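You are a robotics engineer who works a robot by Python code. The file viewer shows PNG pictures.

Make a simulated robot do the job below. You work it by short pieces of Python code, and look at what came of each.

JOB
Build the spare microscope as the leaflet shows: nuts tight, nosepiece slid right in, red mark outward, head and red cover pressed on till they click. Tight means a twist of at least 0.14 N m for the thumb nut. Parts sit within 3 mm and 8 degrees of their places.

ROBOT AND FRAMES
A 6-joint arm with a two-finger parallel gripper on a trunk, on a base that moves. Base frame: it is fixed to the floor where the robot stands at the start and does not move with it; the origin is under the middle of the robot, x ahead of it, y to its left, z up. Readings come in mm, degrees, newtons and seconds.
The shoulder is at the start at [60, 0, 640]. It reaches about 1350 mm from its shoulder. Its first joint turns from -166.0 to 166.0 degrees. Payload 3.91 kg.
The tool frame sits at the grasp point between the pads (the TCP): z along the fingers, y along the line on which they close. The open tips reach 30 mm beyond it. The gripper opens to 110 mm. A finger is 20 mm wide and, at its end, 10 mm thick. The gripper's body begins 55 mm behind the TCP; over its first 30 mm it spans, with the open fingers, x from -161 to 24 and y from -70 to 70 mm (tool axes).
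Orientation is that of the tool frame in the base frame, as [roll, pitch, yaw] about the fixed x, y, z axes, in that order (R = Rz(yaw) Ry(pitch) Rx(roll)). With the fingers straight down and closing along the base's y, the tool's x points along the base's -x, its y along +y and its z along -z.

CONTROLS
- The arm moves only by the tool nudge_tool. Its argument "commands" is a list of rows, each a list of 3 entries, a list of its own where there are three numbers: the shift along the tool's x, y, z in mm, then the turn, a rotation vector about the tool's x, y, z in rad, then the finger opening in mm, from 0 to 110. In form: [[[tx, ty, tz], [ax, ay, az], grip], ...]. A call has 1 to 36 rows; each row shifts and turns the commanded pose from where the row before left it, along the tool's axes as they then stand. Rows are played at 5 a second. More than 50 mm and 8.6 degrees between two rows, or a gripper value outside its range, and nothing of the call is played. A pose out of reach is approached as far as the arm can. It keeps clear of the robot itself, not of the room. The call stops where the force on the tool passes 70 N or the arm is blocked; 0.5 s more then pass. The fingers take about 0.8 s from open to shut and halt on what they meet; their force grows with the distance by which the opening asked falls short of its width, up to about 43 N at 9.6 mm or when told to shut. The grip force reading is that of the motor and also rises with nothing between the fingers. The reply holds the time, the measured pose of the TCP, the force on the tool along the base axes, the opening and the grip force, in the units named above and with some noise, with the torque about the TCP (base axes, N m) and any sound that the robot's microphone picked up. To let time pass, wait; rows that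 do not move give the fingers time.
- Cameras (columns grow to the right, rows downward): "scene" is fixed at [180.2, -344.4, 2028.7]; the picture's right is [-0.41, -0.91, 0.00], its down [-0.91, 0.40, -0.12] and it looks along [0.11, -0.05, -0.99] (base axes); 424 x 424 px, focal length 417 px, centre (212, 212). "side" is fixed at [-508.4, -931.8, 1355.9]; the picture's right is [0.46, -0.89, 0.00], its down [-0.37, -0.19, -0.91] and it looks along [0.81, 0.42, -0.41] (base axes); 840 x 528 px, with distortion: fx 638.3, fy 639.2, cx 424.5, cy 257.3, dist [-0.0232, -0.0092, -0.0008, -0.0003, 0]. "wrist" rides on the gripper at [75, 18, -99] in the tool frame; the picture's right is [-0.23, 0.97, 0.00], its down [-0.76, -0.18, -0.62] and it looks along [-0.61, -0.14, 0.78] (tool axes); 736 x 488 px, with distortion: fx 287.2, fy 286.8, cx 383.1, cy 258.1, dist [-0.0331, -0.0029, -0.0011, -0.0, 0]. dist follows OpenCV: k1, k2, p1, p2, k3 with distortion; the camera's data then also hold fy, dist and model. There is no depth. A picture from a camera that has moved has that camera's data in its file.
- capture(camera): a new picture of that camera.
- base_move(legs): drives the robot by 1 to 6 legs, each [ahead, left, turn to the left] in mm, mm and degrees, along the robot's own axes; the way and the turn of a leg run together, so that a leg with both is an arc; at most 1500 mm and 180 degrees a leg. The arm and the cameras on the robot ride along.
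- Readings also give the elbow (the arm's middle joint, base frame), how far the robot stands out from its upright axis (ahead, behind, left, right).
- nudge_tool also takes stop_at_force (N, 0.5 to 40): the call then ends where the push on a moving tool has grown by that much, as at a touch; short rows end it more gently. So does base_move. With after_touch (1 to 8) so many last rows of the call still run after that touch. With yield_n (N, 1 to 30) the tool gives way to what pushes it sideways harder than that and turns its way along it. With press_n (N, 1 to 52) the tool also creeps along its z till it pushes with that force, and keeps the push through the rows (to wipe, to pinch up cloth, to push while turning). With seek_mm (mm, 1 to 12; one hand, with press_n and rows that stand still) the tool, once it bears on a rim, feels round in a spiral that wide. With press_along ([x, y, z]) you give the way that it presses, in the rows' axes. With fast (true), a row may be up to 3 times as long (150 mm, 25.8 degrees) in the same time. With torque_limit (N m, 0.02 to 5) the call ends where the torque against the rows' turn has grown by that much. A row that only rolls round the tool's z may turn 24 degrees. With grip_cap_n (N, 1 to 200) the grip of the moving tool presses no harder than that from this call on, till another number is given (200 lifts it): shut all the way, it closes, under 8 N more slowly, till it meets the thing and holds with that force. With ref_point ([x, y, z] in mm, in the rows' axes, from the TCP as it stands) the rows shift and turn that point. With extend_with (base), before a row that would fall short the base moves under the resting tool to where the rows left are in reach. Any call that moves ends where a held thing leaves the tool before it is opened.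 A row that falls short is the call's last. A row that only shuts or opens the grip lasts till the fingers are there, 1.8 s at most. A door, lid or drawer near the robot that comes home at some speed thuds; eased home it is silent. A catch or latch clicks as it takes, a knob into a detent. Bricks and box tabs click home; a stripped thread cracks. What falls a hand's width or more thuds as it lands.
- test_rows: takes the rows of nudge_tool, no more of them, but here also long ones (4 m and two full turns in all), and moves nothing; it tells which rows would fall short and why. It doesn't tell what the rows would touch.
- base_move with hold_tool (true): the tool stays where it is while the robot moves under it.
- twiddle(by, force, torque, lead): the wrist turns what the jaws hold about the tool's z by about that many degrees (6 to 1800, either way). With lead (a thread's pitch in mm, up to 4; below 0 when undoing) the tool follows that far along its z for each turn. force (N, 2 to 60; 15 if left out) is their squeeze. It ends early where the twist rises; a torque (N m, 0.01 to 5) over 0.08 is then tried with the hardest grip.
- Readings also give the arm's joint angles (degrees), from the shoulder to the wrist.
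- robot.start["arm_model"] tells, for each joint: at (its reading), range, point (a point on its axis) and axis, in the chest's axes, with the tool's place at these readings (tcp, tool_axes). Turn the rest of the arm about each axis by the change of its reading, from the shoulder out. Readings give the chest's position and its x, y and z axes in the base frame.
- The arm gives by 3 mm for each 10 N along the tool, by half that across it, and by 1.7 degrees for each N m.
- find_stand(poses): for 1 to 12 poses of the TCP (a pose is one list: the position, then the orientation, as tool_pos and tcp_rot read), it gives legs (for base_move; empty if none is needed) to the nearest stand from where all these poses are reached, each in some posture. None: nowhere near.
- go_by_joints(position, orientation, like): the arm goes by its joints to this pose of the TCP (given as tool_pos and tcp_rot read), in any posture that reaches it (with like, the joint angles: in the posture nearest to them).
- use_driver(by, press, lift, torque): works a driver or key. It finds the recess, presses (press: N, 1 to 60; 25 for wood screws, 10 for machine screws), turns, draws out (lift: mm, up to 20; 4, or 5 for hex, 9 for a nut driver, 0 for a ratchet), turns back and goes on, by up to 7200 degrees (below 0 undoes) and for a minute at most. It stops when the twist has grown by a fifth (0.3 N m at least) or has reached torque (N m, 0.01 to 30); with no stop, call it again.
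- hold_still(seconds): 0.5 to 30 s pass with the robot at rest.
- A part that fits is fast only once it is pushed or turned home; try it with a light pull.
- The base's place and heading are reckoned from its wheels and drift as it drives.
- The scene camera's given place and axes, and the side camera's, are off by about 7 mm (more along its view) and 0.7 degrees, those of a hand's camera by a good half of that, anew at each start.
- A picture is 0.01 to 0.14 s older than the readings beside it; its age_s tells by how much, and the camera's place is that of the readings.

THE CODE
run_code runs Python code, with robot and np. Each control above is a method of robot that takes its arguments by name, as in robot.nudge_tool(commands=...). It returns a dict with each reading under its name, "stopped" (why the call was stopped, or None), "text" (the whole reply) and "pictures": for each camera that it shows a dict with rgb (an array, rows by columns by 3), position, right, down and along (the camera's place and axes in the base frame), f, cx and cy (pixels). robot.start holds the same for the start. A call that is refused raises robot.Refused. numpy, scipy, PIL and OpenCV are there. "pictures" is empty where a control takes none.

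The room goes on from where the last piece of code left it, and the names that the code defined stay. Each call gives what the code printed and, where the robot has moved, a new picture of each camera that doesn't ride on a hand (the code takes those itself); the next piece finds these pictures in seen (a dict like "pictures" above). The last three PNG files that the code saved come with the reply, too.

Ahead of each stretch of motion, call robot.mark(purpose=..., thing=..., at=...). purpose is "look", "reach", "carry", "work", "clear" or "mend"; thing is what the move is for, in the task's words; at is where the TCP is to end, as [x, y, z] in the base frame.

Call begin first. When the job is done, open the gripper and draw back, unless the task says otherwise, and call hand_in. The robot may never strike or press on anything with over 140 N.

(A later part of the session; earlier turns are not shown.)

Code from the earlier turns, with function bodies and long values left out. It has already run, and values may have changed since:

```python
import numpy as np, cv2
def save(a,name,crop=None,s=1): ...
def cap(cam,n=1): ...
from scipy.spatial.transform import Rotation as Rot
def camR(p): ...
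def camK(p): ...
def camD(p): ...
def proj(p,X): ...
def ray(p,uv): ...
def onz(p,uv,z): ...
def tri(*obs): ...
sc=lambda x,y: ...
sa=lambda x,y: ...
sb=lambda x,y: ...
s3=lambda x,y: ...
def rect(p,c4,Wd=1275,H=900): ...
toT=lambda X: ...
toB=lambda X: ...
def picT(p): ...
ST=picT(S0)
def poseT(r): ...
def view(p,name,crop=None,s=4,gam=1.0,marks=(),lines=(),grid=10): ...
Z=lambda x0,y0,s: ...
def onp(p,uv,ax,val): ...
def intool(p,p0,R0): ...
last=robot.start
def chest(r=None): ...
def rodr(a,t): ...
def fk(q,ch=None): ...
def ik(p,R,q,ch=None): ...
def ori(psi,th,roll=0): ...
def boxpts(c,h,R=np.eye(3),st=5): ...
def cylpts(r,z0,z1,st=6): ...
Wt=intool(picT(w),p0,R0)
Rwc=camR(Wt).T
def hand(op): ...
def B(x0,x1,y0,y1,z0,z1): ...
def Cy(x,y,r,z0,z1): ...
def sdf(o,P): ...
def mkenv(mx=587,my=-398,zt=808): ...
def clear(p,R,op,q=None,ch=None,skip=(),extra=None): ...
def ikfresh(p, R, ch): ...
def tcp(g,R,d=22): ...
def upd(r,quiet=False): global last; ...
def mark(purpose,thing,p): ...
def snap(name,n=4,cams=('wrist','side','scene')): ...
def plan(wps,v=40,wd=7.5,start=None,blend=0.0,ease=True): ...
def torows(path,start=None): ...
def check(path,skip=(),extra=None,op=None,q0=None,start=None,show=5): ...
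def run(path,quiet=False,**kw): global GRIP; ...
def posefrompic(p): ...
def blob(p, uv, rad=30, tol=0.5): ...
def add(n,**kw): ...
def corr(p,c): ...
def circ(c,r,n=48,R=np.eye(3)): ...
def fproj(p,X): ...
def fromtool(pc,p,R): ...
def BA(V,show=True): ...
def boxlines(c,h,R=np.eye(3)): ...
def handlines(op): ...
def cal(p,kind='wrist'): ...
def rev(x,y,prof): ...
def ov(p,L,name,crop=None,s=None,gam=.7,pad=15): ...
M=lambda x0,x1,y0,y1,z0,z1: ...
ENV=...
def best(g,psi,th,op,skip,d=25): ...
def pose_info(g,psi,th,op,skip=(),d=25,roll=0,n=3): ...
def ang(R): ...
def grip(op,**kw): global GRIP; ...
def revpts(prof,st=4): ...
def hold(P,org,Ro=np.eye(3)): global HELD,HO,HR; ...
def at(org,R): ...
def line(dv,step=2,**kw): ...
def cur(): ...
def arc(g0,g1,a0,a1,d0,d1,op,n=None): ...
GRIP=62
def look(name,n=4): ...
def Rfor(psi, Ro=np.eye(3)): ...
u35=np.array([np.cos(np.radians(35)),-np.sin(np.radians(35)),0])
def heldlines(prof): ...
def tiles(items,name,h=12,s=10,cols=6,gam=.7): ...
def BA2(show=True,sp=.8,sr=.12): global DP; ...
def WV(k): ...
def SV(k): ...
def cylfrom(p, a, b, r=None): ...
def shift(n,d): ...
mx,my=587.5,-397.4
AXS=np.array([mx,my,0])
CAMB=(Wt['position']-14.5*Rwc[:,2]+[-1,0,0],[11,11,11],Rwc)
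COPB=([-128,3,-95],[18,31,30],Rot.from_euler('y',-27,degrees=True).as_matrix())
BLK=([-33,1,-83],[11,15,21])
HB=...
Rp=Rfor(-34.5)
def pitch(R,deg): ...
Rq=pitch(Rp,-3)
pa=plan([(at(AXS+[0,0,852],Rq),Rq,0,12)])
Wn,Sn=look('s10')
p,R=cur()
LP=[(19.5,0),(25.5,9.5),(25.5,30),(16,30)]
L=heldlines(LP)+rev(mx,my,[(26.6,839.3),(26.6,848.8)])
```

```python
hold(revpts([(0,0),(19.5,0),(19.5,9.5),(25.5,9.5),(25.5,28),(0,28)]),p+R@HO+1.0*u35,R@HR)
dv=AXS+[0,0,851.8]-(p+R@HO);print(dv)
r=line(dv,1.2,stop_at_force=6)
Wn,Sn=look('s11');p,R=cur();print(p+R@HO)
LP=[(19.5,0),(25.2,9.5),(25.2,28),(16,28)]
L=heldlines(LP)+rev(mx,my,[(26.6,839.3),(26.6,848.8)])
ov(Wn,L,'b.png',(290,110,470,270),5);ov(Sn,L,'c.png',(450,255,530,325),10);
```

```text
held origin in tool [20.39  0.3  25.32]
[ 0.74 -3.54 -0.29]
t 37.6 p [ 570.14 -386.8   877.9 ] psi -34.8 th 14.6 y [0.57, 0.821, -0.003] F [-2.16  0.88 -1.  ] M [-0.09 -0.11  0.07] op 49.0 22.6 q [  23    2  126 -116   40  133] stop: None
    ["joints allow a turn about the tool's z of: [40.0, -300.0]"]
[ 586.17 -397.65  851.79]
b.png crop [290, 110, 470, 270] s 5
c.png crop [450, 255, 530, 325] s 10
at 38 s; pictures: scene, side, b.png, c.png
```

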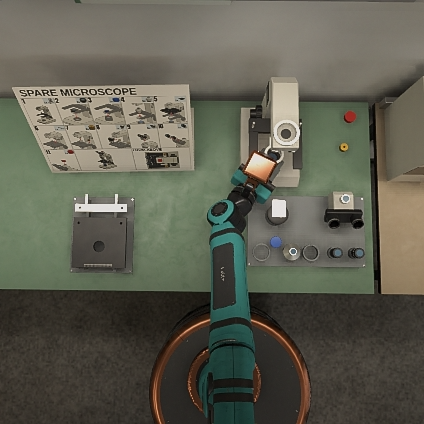

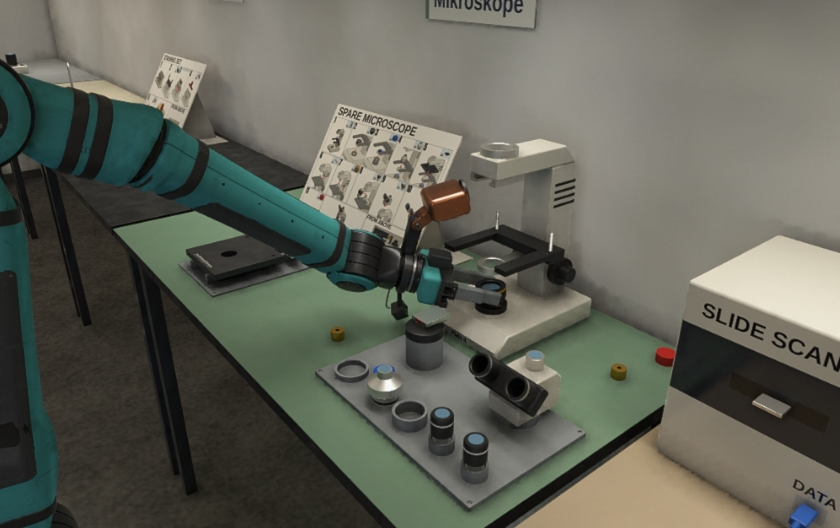

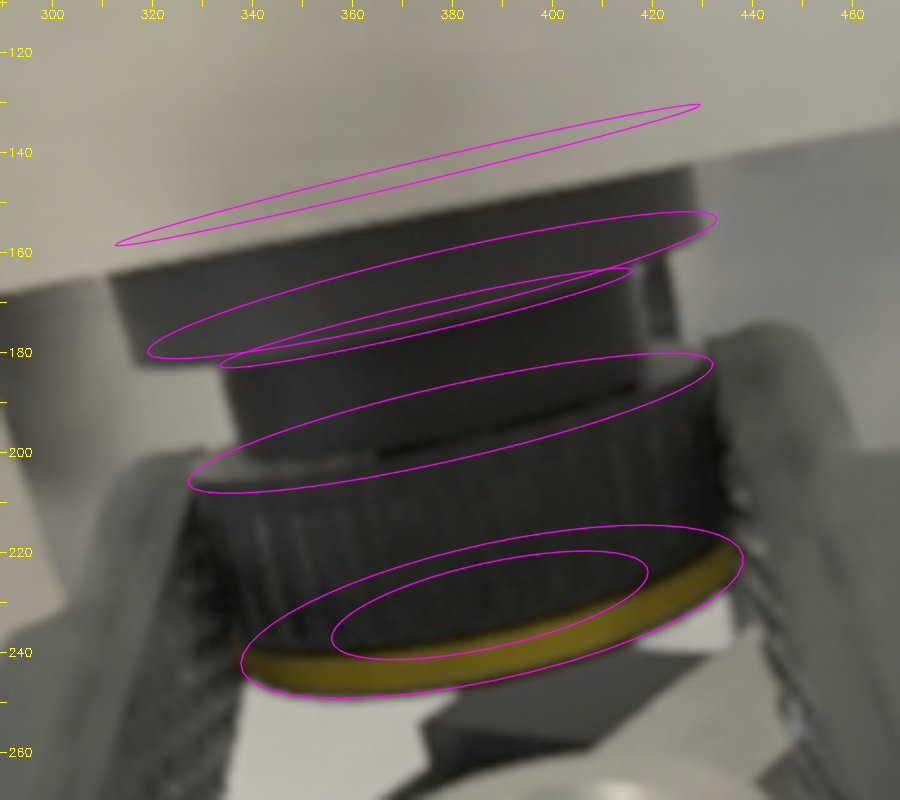

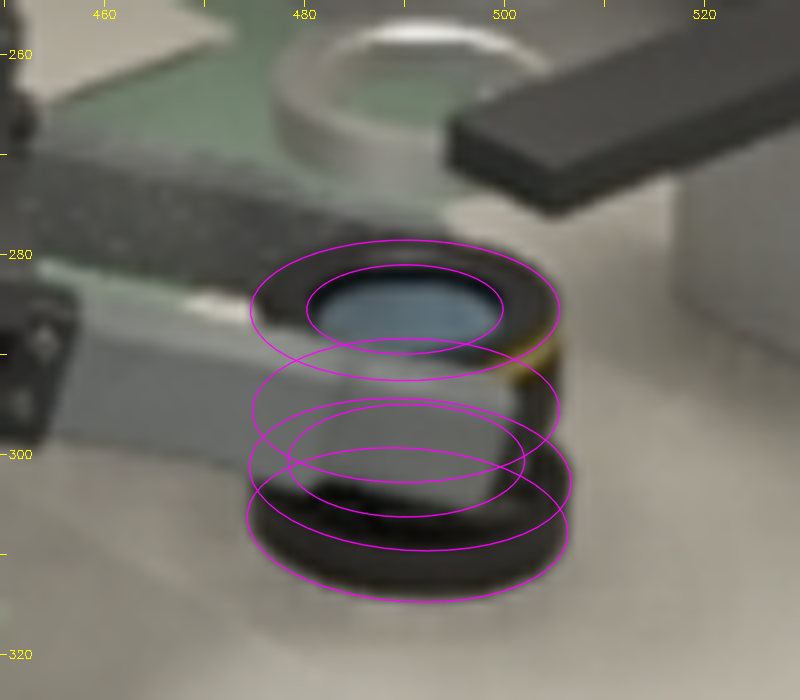

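```python
p,R=cur();o=p+R@HO;Rq=pitch(R,1.4)
pa=plan([(at(o+[0,0,-5],R),R,0,1.7),(at(o+[0,0,-10.5],Rq),Rq,0,1.7)],ease=False);check(pa,op=51)
r=run(pa,stop_at_force=6)
Wn,Sn=look('s12');p,R=cur();print(p+R@HO)
L=heldlines(LP)+rev(mx,my,[(26.6,839.3),(26.6,848.8)])
ov(Wn,L,'b.png',(290,110,470,270),5);ov(Sn,L,'c.png',(450,255,530,325),10);
```

```text
rows 6 qmin [  23.    2.  126. -117.   39.  133.] qmax [  23.    3.  126. -115.   40.  134.] end [  23.    3.  126. -115.   39.  133.] maxstep 1.0 
  clear [(1.1, 5, 'fing', 'lring'), (2.2, 5, 'cam', 'table'), (4.7, 0, 'blk', 'forkL'), (6.0, 0, 'body', 'noseT'), (10.4, 5, 'fing', 'base')]
t 38.8 p [ 571.61 -386.89  875.8 ] psi -34.8 th 14.9 y [0.57, 0.821, -0.003] F [ 0.02 -0.76 -0.9 ] M [-0.04 -0.01  0.02] op 49.0 22.1 q [  23    2  125 -116   40  133] stop: stopped in row 3: the force on the tool changed by as much as was asked; the commanded pose now lies on the row's line, as far along as the tool got
    ["joints allow a turn about the tool's z of: [40.0, -300.0]", "stopped in row 3: the force on the tool changed by as much as was asked; the commanded pose now lies on the row's line, as far along as the tool got"]
[ 587.52 -397.68  849.59]
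b.png crop [290, 110, 470, 270] s 5
c.png crop [450, 255, 530, 325] s 10
at 39 s; pictures: scene, side, b.png, c.png
```

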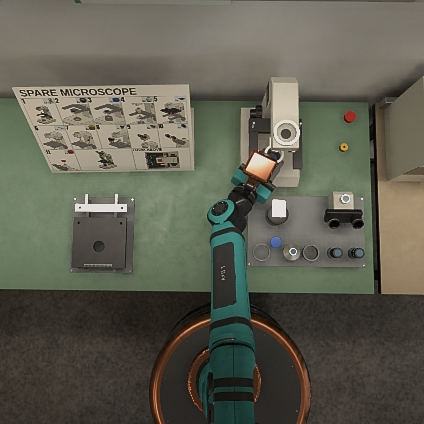

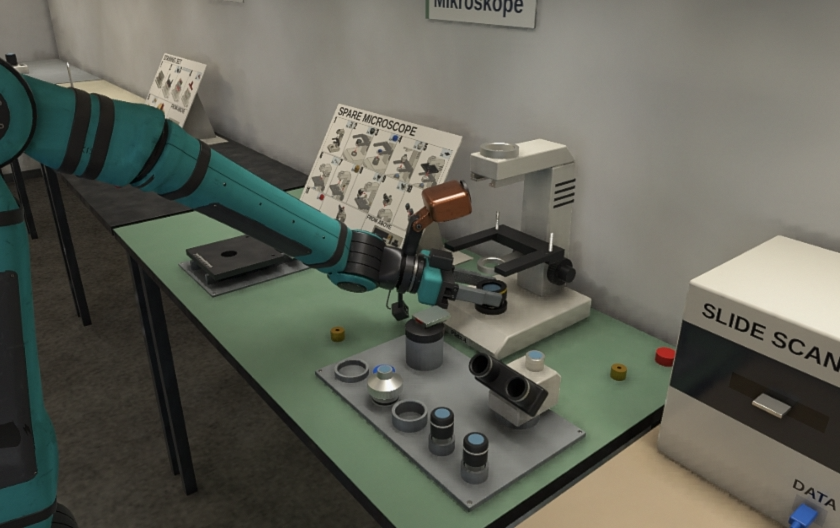

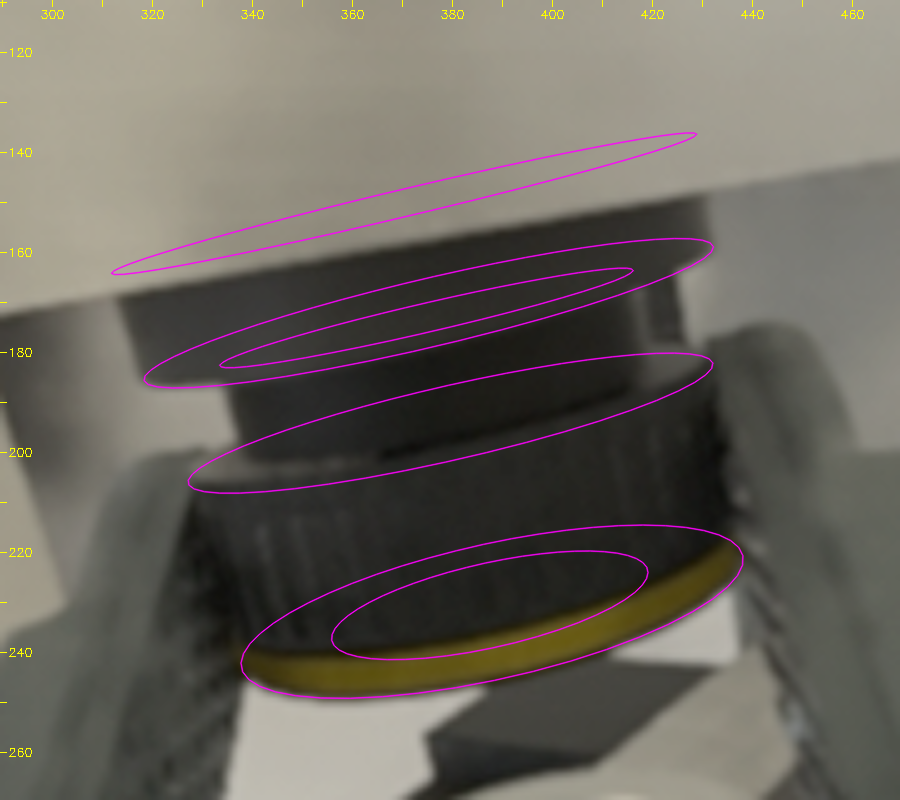

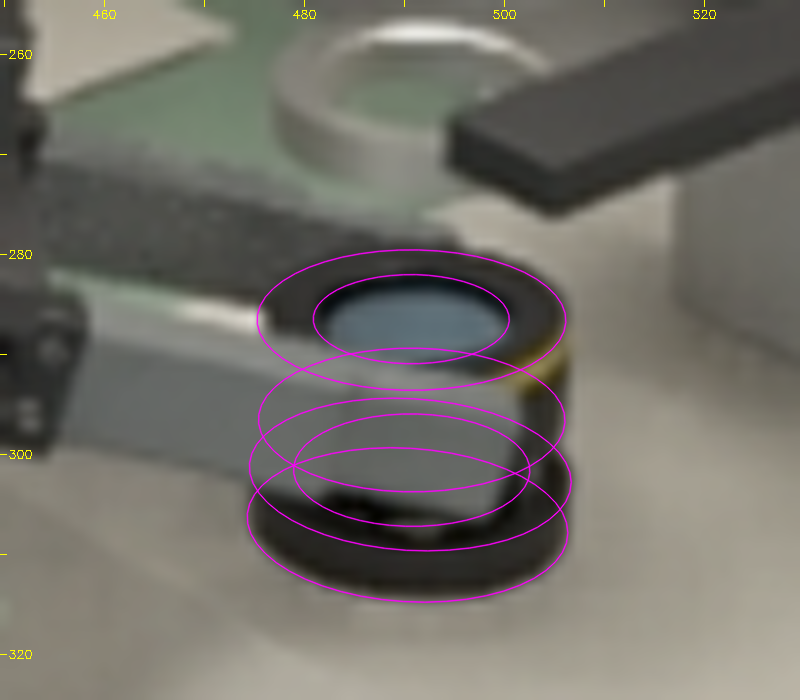

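```python
def press(F,dirn=(0,0,-1),n=4,**kw):
    p,R=cur();return upd(robot.nudge_tool(commands=[[[0,0,0],[0,0,0],GRIP]]*n,press_n=F,press_along=(R.T@np.array(dirn,float)).tolist(),**kw))
r=press(4);p,R=cur();print(p+R@HO,R@HO)
Fv=toT(r['ft_force']);Mv=toT(r['moment']);print('lever',np.cross(Fv,Mv)/(Fv@Fv)*1000)
```

```text
t 40.1 p [ 572.32 -387.01  871.3 ] psi -34.9 th 15.0 y [0.572, 0.82, -0.003] F [-1.76  2.17 -0.1 ] M [ 0.04 -0.    0.04] op 49.0 22.7 q [  23    3  126 -116   40  133] stop: None
    ['mean force: [-0.66, 0.63, -0.3]', "joints allow a turn about the tool's z of: [40.0, -300.0]"]
[ 588.18 -397.8   845.06] [ 15.86 -10.79 -26.24]
lever [ 11.1    8.45 -12.07]
at 40 s; pictures: scene, side
```

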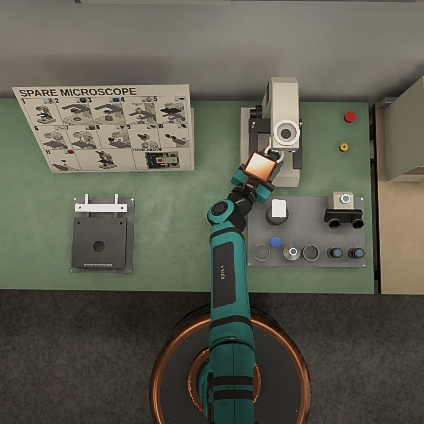

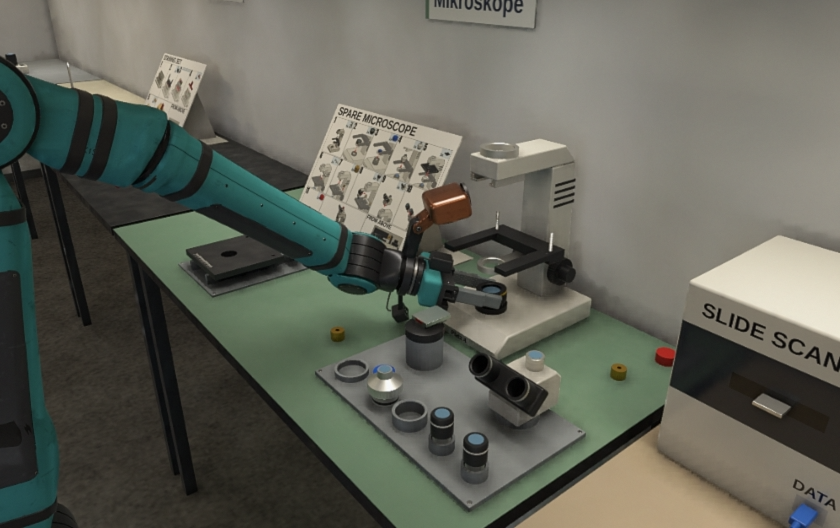

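```python
p,R=cur();o=p+R@HO;Rq=pitch(R,1.8)
pa=plan([(at(o+[0,0,-4.8]-.9*u35,Rq),Rq,0,1.3)],ease=False);check(pa,op=51)
r=run(pa,stop_at_force=9)
Wn,Sn=look('s13');p,R=cur();print(p+R@HO)
L=heldlines(LP)+rev(mx,my,[(26.6,839.3),(26.6,848.8)])
ov(Wn,L,'b.png',(290,110,470,270),5);
```

```text
rows 4 qmin [  23.    3.  125. -116.   38.  132.] qmax [  23.    3.  126. -114.   40.  133.] end [  23.    3.  125. -114.   38.  132.] maxstep 1.0 
  clear [(0.5, 3, 'fing', 'lring'), (3.2, 0, 'cam', 'table'), (6.2, 0, 'blk', 'forkL'), (7.2, 0, 'body', 'noseT'), (9.2, 3, 'fing', 'base')]
t 41.4 p [ 572.64 -388.18  868.4 ] psi -34.9 th 16.7 y [0.572, 0.82, -0.004] F [-0.57 -2.13  2.1 ] M [-0.04 -0.08 -0.06] op 49.0 22.5 q [  23    3  125 -114   38  131] stop: None
    ["joints allow a turn about the tool's z of: [40.0, -300.0]"]
[ 587.84 -398.53  841.6 ]
b.png crop [290, 110, 470, 270] s 5
at 41 s; pictures: scene, side, b.png
```

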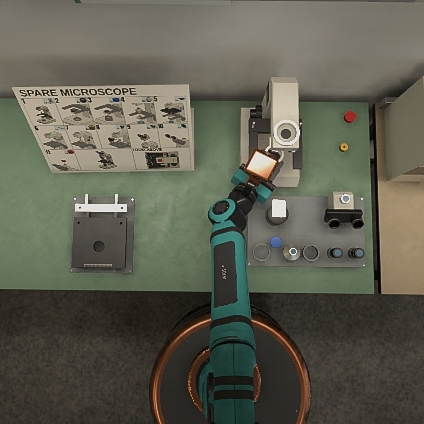

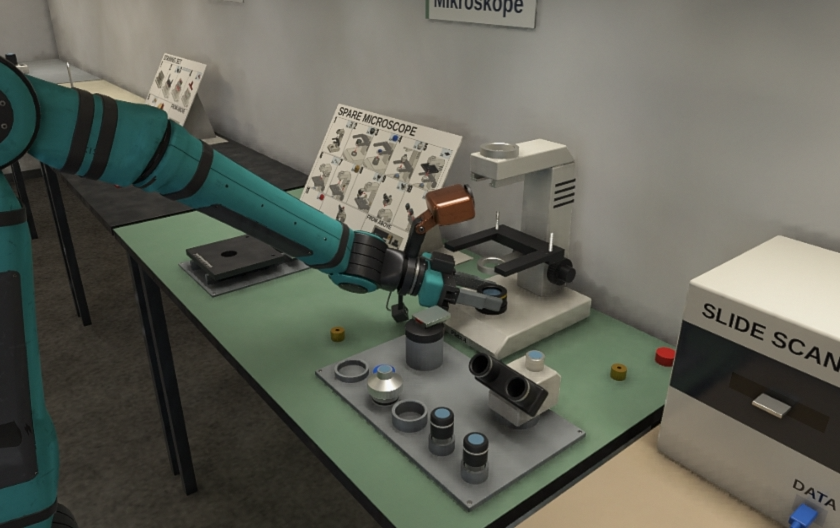

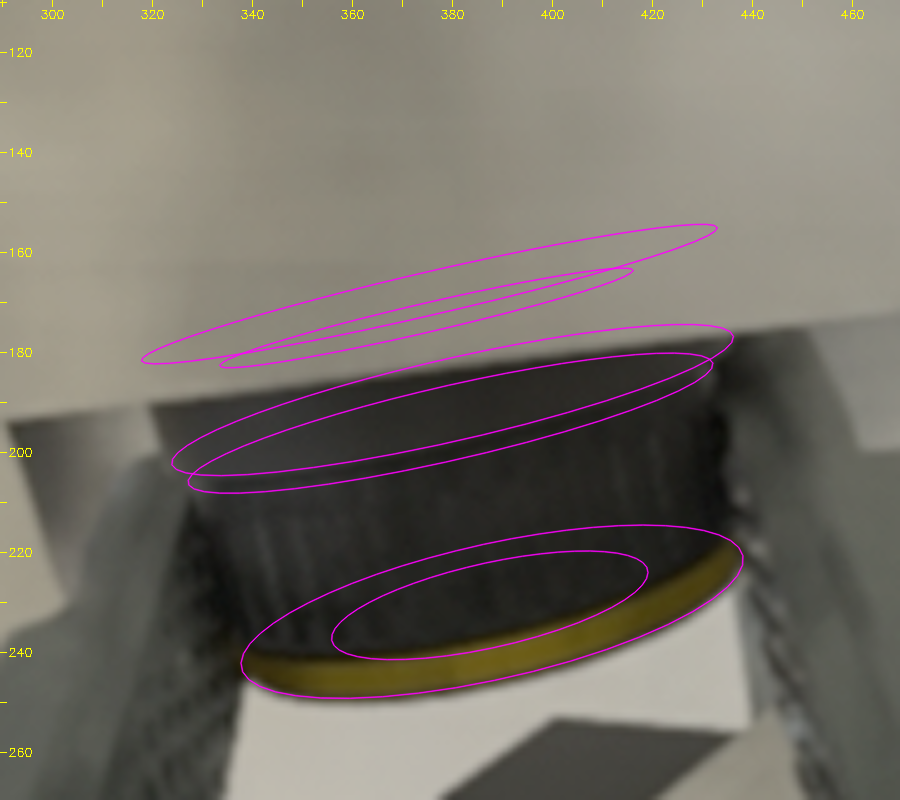

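```python
BLK=([-35,1,-81.5],[12,16,23]);HB['blk']=boxpts(*BLK,st=3)
p,R=cur();GRIP=62
pa=plan([(p-30*u35+[0,0,4],R,62,15),(p-75*u35+[0,0,22],pitch(R,4),62,25)]);check(pa)
mark('clear','lamp lens',pa[-1][0]);r=run([(p,R,62)]+pa)
ENV['lampS']=Cy(mx,my,25.3,848.8,867.3)
Wn,Sn=look('s14');L=rev(mx,my,[(26.6,839.3),(26.6,848.8),(25.2,867.3),(16,867.3)])
ov(Wn,L,'b.png',pad=30,s=5);ov(Sn,L,'c.png',(450,255,530,325),10)
for th in(50,60):
    for psi in(-75,-85,-95): pose_info((356.5,-418.1,819),psi,th,38,['blue'],25,n=4)
for th in(9,11,13):
    pose_info((mx,my,885.5),-35,th,31,[],24,n=4);pose_info((mx,my,879),-35,th,40,[],24,n=4)
```

```text
rows 5 qmin [  18.   -4.  125. -114.   38.  120.] qmax [  23.    3.  129. -100.   39.  131.] end [  18.   -4.  129. -100.   38.  120.] maxstep 6.0 
  clear [(4.1, 0, 'blk', 'forkL'), (4.8, 0, 'cam', 'table'), (4.8, 0, 'fing', 'lring'), (6.4, 0, 'body', 'noseT'), (11.0, 0, 'fing', 'base')]
t 43.4 p [ 511.22 -345.29  888.3 ] psi -34.7 th 20.8 y [0.57, 0.822, 0.002] F [-0.67  0.02  0.1 ] M [-0.05  0.01 -0.01] op 62.1 0.1 q [  18   -4  129 -100   38  120] stop: None
    ["joints allow a turn about the tool's z of: [50.0, -290.0]"]
b.png crop [312, 97, 452, 216] s 5
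c.png crop [450, 255, 530, 325] s 10
-75 50 [[23, -10, 130, -47, 59, 101], [23, -10, 130, 133, -59, -79]] [(-0.9, 'fing', 'cond'), (1.7, 'fing', 'tray'), (8.2, 'fing', 'table'), (10.2, 'fing', 'h1')]
-85 50 [[23, -7, 128, -45, 65, 109], [23, -7, 128, 135, -65, -71]] [(1.7, 'fing', 'tray'), (3.5, 'fing', 'cond'), (7.2, 'fing', 'h1'), (8.2, 'fing', 'table')]
-95 50 [[23, -5, 125, -42, 71, 115], [23, -5, 125, 138, -71, -65]] [(1.7, 'fing', 'tray'), (3.5, 'fing', 'h1'), (8.2, 'fing', 'table'), (8.3, 'fing', 'cond')]
-75 60 [[27, -10, 128, -34, 57, 90], [27, -10, 128, 146, -57, -90]] [(-1.2, 'fing', 'cond'), (2.7, 'fing', 'tray'), (9.2, 'fing', 'table'), (11.8, 'fing', 'condT')]
-85 60 [[27, -8, 126, -34, 63, 99], [27, -8, 126, 146, -63, -81]] [(2.7, 'fing', 'tray'), (3.3, 'fing', 'cond'), (8.7, 'fing', 'h1'), (9.2, 'fing', 'table')]
-95 60 [[27, -6, 124, -33, 67, 107], [27, -6, 124, 147, -67, -73]] [(2.7, 'fing', 'tray'), (4.5, 'fing', 'h1'), (8.0, 'fing', 'cond'), (9.2, 'fing', 'table')]
-35 9 [[22, 2, 127, -122, 45, 138], [22, 2, 127, 58, -45, -42]] [(7.4, 'fing', 'lampS'), (7.5, 'blk', 'forkL'), (7.5, 'body', 'noseT'), (7.5, 'cam', 'table')]
-35 9 [[22, 3, 127, -123, 45, 139], [22, 3, 127, 57, -45, -41]] [(0.9, 'fing', 'lampS'), (1.0, 'cam', 'table'), (7.4, 'blk', 'forkL'), (7.5, 'body', 'noseT')]
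-35 11 [[23, 2, 126, -120, 43, 136], [23, 2, 126, 60, -43, -44]] [(6.2, 'blk', 'forkL'), (7.2, 'fing', 'lampS'), (7.5, 'body', 'noseT'), (9.5, 'fing', 'cring')]
-35 11 [[23, 2, 126, -120, 43, 137], [23, 2, 126, 60, -43, -43]] [(0.7, 'fing', 'lampS'), (5.6, 'blk', 'forkL'), (6.3, 'cam', 'table'), (7.5, 'body', 'noseT')]
-35 13 [[23, 2, 125, -117, 41, 133], [23, 2, 125, 63, -41, -47]] [(5.0, 'blk', 'forkL'), (7.1, 'fing', 'lampS'), (7.6, 'body', 'noseT'), (8.0, 'body', 'forkL')]
-35 13 [[23, 2, 126, -117, 41, 134], [23, 2, 126, 63, -41, -46]] [(0.6, 'fing', 'lampS'), (3.8, 'blk', 'forkL'), (7.5, 'body', 'noseT'), (11.7, 'cam', 'table')]
at 43 s; pictures: scene, side, b.png, c.png
```

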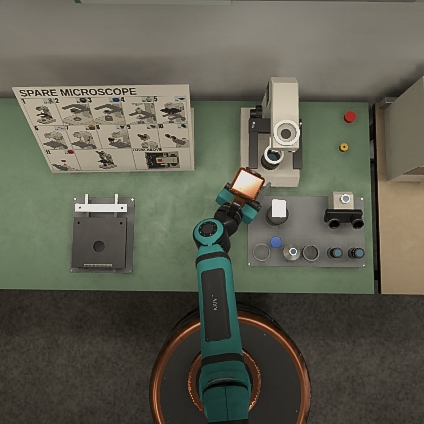

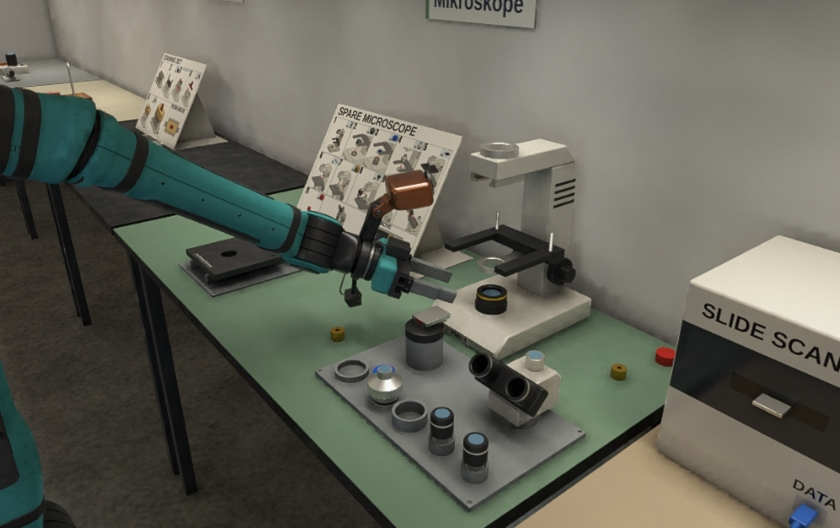

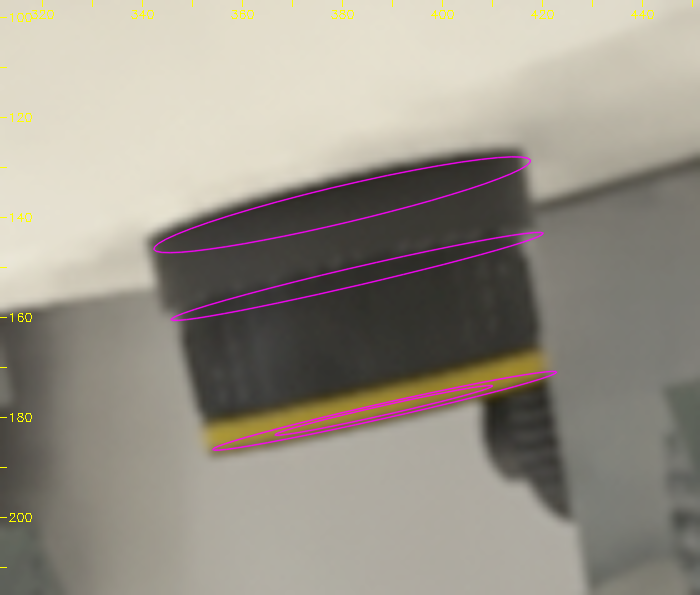

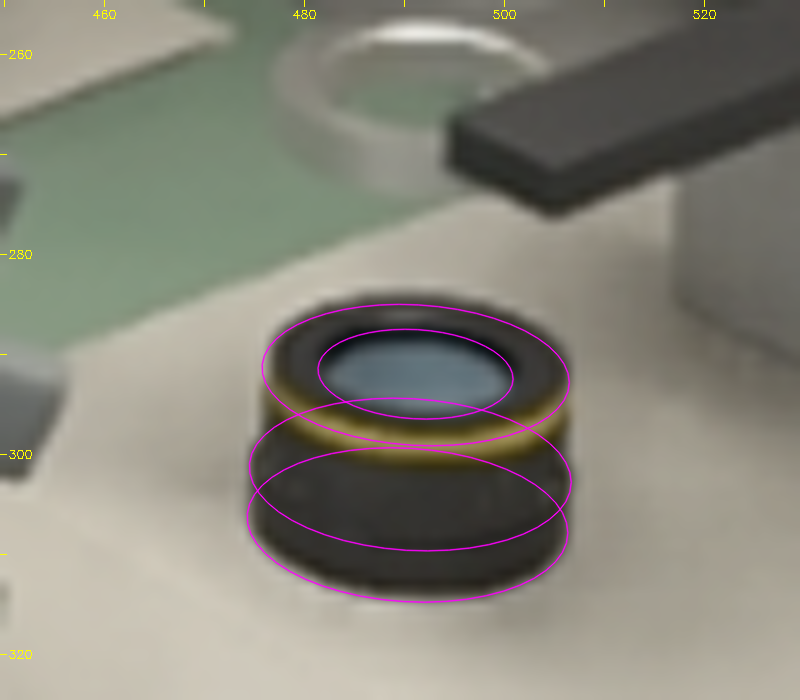

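```python
Rf=ori(-89,60);gf=np.array([356.5,-418.1,819.5]);pf=tcp(gf,Rf,25)
p,R=cur()
pa=plan([([465,-325,915],ori(-48,32),52),(pf-50*Rf[:,2]+[0,0,8],Rf,39)],blend=1);check(pa)
mark('reach','blue filter',pf);run(pa)
Wn,Sn=look('s15')
L=rev(356.5,-418.1,[(15.5,807),(15.5,821.6)])+rev(328.5,-459,[(10.5,857.5),(24,838),(17,807)])
ov(Wn,L,'a.png',(180,0,620,320));ov(Sn,L,'b.png',pad=30);
```

```text
rows 10 qmin [  14.   -9.  121. -100.   38.  100.] qmax [ 24.  -4. 129. -32.  71. 120.] end [ 24.  -9. 121. -32.  71. 101.] maxstep 14.0 
  clear [(8.6, 7, 'fing', 'noseT'), (9.7, 8, 'fing', 'nose'), (31.3, 0, 'fing', 'base'), (36.4, 0, 'cam', 'nut1'), (36.6, 0, 'fing', 'forkL')]
t 45.9 p [ 355.66 -380.36  894.2 ] psi -88.8 th 59.7 y [1.0, 0.021, -0.0] F [ 0.36  0.17 -0.5 ] M [ 0.    0.02 -0.04] op 39.1 0.0 q [ 23  -9 121 -32  71 102] stop: None
    ["joints allow a turn about the tool's z of: [70.0, -270.0]"]
a.png crop [180, 0, 620, 320] s 3
b.png crop [336, 334, 431, 437] s 9
at 46 s; pictures: scene, side, a.png, b.png
```

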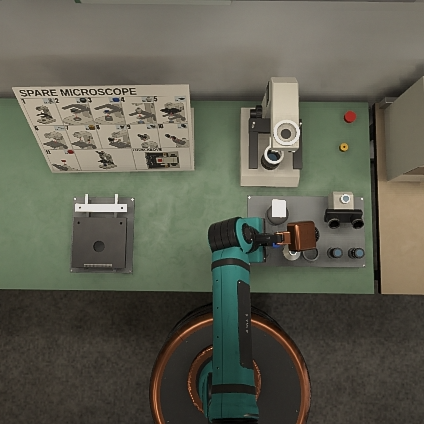

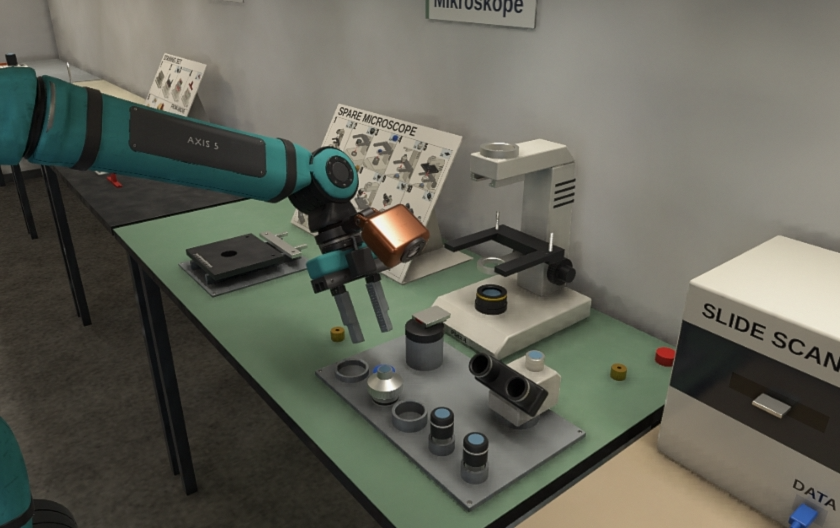

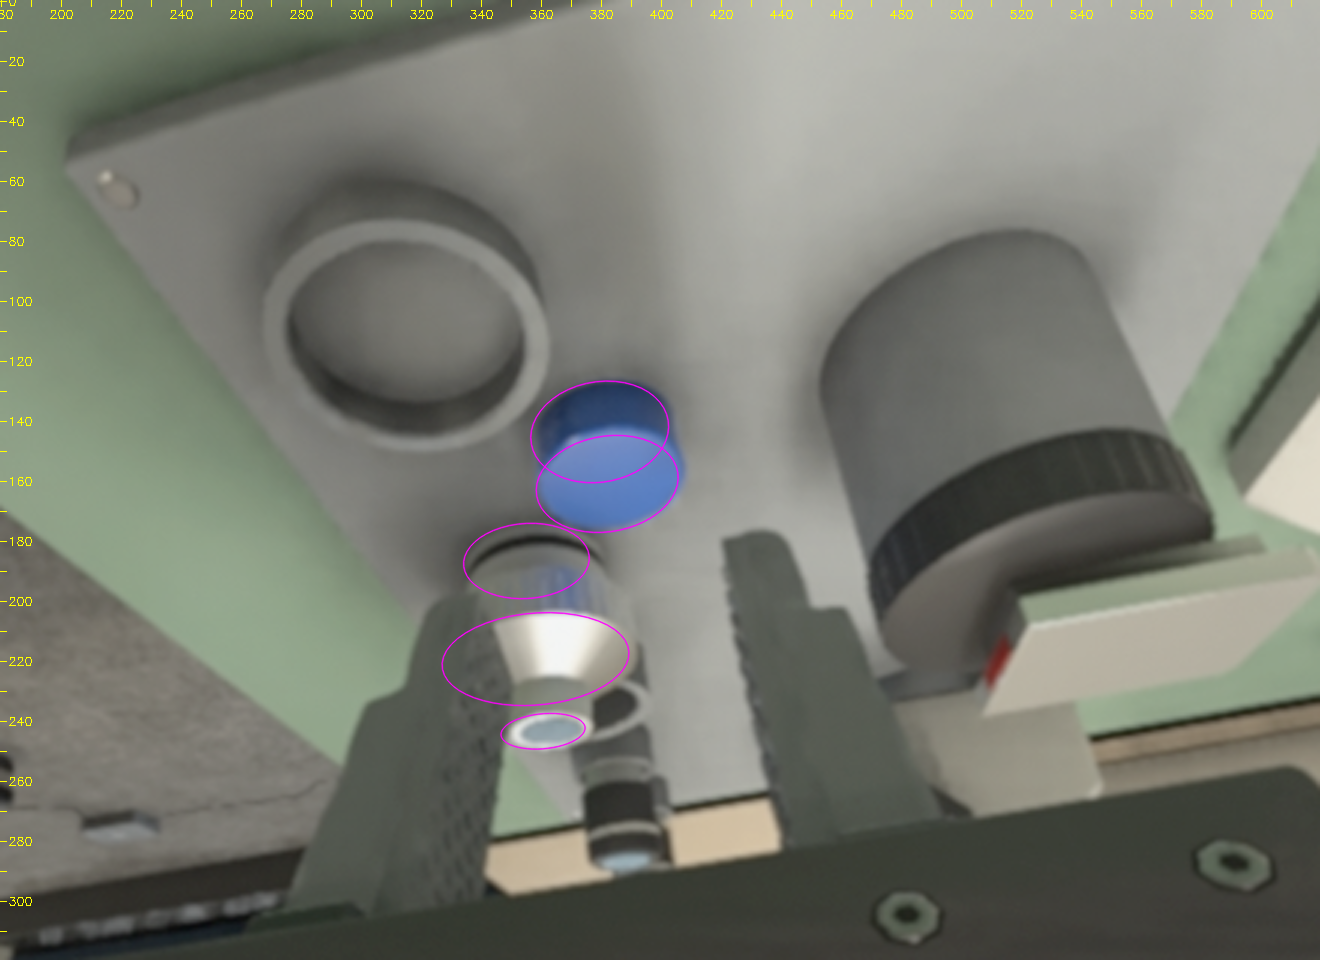

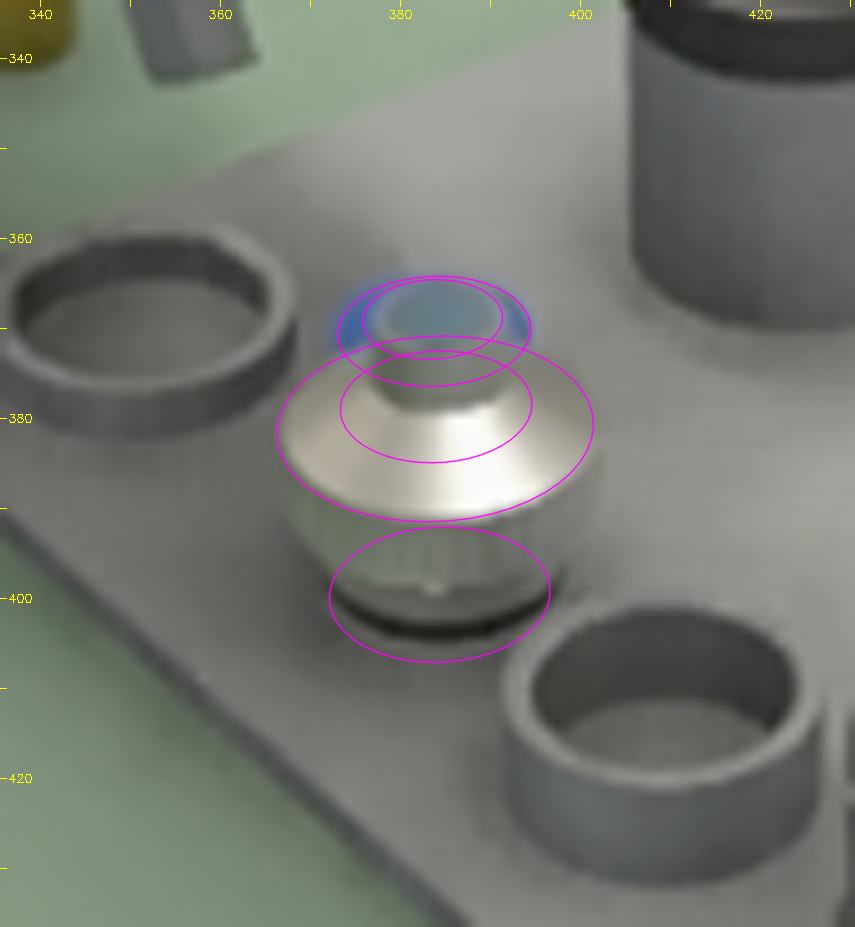

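```python
ENV['cond']=Cy(330.2,-459,24,807,840);ENV['condT']=Cy(330.2,-459,11,807,857.5);del ENV['blue']
gf=np.array([357.3,-417.6,819.3]);pf=tcp(gf,Rf,25)
pa=plan([(pf-8*Rf[:,2],Rf,39,18),(pf,Rf,39,5)]);check(pa);r=run(pa);print(pf)
if np.linalg.norm(r['ft_force'])<4: grip(0,grip_cap_n=18)
Wn,Sn=look('s16');p,R=cur();o=np.array([357.3,-417.6,806.7]);o-=R[:,1]*((o-p)@R[:,1])
FIL=revpts([(0,0),(16,0),(16,14),(0,14)]);hold(FIL,o)
ov(Wn,heldlines([(16,0),(16,14)]),'a.png',pad=40,s=5)
Rg=Rfor(-34);RG0=np.array([303,-126,799.])
pa=plan([(at(o+[0,10,32],R),R,0,16),(at([335,-290,860],Rfor(-65)),Rfor(-65),0,45),(at(RG0+[0,0,25],Rg),Rg,0,45),(at(RG0+[0,0,4.5],Rg),Rg,0,14)],blend=.5);check(pa,extra=HELD,op=32);
```

```text
rows 6 qmin [ 23.  -9. 121. -33.  65. 101.] qmax [ 26.  -7. 125. -32.  71. 102.] end [ 26.  -7. 125. -33.  65. 102.] maxstep 2.0 
  clear [(3.0, 5, 'fing', 'tray'), (5.8, 5, 'fing', 'cond'), (6.7, 4, 'fing', 'h1'), (9.5, 5, 'fing', 'table'), (11.8, 5, 'fing', 'nose')]
t 47.5 p [ 358.41 -405.7   841.7 ] psi -89.6 th 60.2 y [1.0, 0.017, -0.006] F [-1.01 -0.68  0.6 ] M [-0.   -0.01  0.02] op 39.1 0.0 q [ 26  -7 125 -33  65 102] stop: None
    ["joints allow a turn about the tool's z of: [70.0, -270.0]"]
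[ 357.08 -405.1   840.95]
t 48.3 p [ 358.26 -406.1   842.2 ] psi -89.1 th 60.2 y [1.0, 0.018, -0.002] F [0.32 0.26 0.  ] M [ 0.01 -0.02  0.  ] op 30.6 14.4 q [ 26  -7 125 -33  65 102] stop: None
    ['mean force: [-0.14, 0.11, -0.25]', "joints allow a turn about the tool's z of: [70.0, -270.0]"]
held origin in tool [ 7.68  0.   36.51]
a.png crop [309, 126, 454, 265] s 5
rows 12 qmin [ -9. -16. 123. -34.  56.  84.] qmax [ 26.  -7. 132. -32.  68. 102.] end [ -9. -15. 132. -34.  56.  85.] maxstep 5.0 
  clear [(3.0, 11, 'held', 'table'), (3.5, 0, 'held', 'tray'), (6.1, 0, 'fing', 'cond'), (7.5, 11, 'fing', 'table'), (7.9, 0, 'fing', 'tray')]
at 48 s; pictures: scene, side, a.png
```

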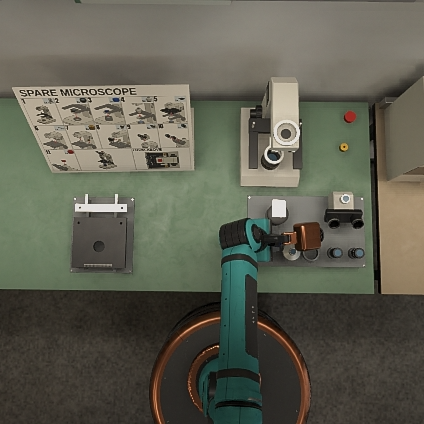

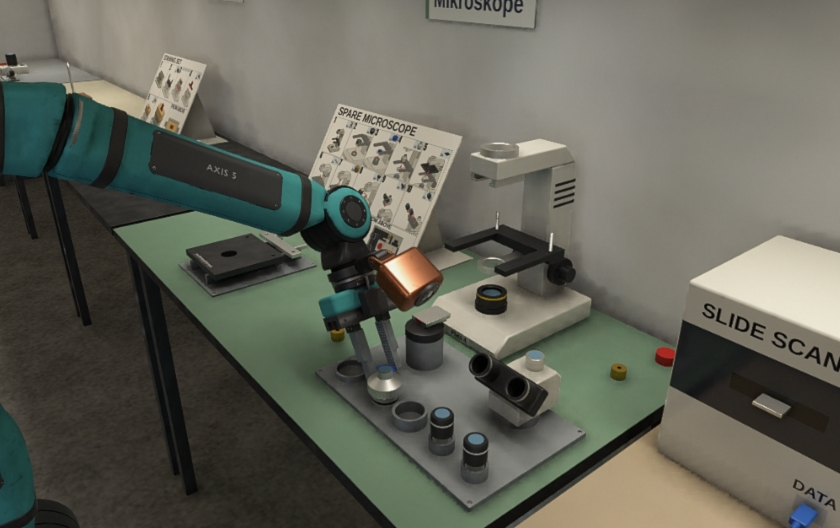

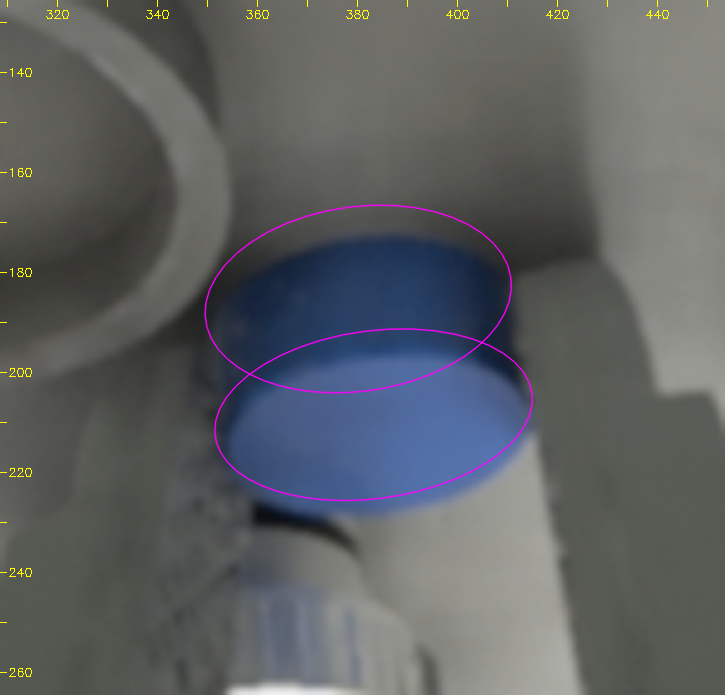

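```python
mark('carry','blue filter',at(RG0,Rg));r=run(pa)
Wn,Sn=look('s17');p,R=cur();hold(FIL,p+R@HO+3.5*u35,R@HR);print(p+R@HO)
ov(Wn,heldlines([(16,0),(16,14)]),'a.png',pad=40,s=5);
```

```text
t 51.2 p [ 291.99 -116.72  838.8 ] psi -34.4 th 60.4 y [0.561, 0.828, -0.003] F [-0.52  0.42 -0.5 ] M [ 0.02 -0.   -0.02] op 30.3 16.8 q [-10 -15 132 -34  56  86] stop: None
    ["joints allow a turn about the tool's z of: [80.0, -250.0]"]
held origin in tool [ 4.63 -0.06 38.24]
[ 304.21 -125.19  803.26]
a.png crop [311, 131, 455, 268] s 5
at 51 s; pictures: scene, side, a.png
```

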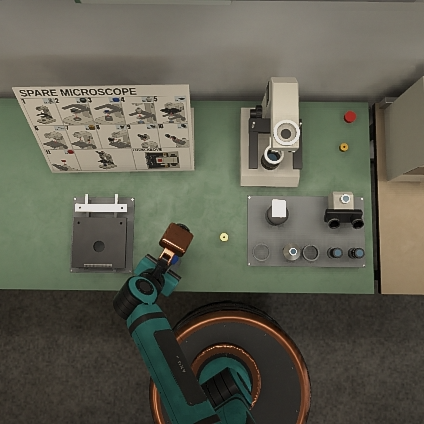

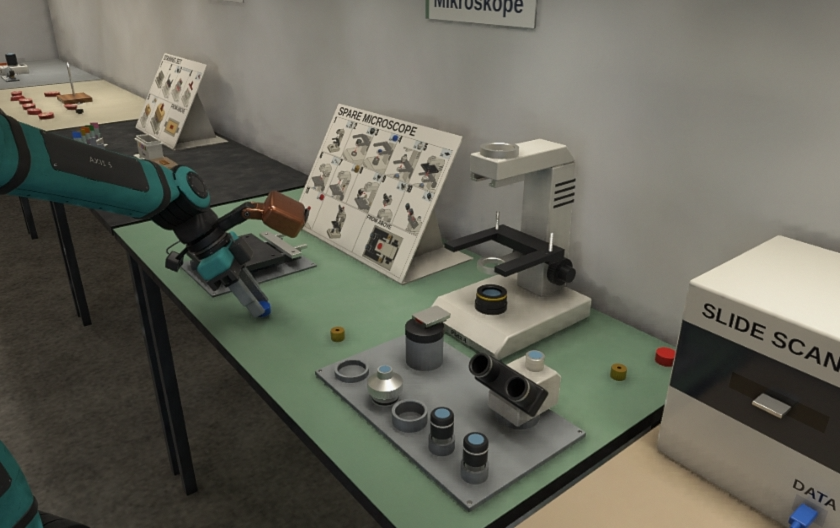

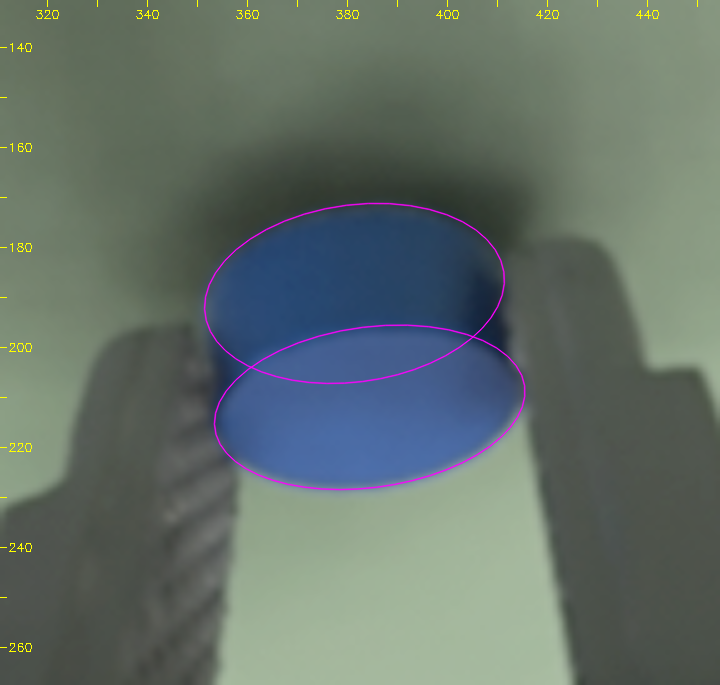

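```python
r=line([0,0,-8],1.2,stop_at_force=2.5)
p,R=cur();o=p+R@HO;print(o)
GRIP=42
pa=plan(arc(p+25*R[:,2],o+[0,0,15.5],ang(R)[:2],(-34,11.5),25,23,42));check(pa)
mark('reach','blue filter',pa[-1][0])
r=run([(p,R,42)]+pa)
Wn,Sn=look('s18');print(cur()[0],pa[-1][0],ang(cur()[1]));p,R=cur()
L=rev(o[0],o[1],[(15.8,o[2]),(15.8,o[2]+14)])+[l@R.T+p for l in handlines(43)[-24:]]
ov(Sn,L,'b.png',pad=25,s=12);
```

```text
t 53.0 p [ 291.22 -116.96  833.1 ] psi -34.6 th 60.4 y [0.561, 0.828, -0.005] F [ 0.45 -0.02  0.3 ] M [-0.04 -0.02  0.  ] op 30.3 16.7 q [-10 -14 132 -34  56  86] stop: stopped in row 7: the force on the tool changed by as much as was asked; the commanded pose now lies on the row's line, as far along as the tool got
    ["joints allow a turn about the tool's z of: [80.0, -260.0]", "stopped in row 7: the force on the tool changed by as much as was asked; the commanded pose now lies on the row's line, as far along as the tool got"]
[ 303.4  -125.48  797.56]
rows 8 qmin [-25. -15. 132. -87.  56.  86.] qmax [-10.  -7. 145. -34.  77. 137.] end [-25.  -7. 145. -87.  77. 137.] maxstep 9.0 
  clear [(0.1, 3, 'fing', 'table'), (5.3, 7, 'body', 'table'), (7.5, 6, 'cam', 'table'), (13.5, 7, 'flange', 'table'), (36.8, 5, 'body', 'stage')]
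t 55.7 p [ 286.51 -113.61  817.9 ] psi -33.7 th 11.3 y [0.555, 0.832, 0.002] F [ 0.71 -0.12  0.1 ] M [-0.01 -0.03  0.01] op 42.2 0.2 q [-25  -7 145 -87  77 137] stop: None
    ["joints allow a turn about the tool's z of: [30.0, -310.0]"]
[ 286.51 -113.61  817.9 ] [ 284.72 -112.88  817.64] [-33.71  11.3    0.12]
b.png crop [220, 267, 296, 348] s 12
at 56 s; pictures: scene, side, b.png
```

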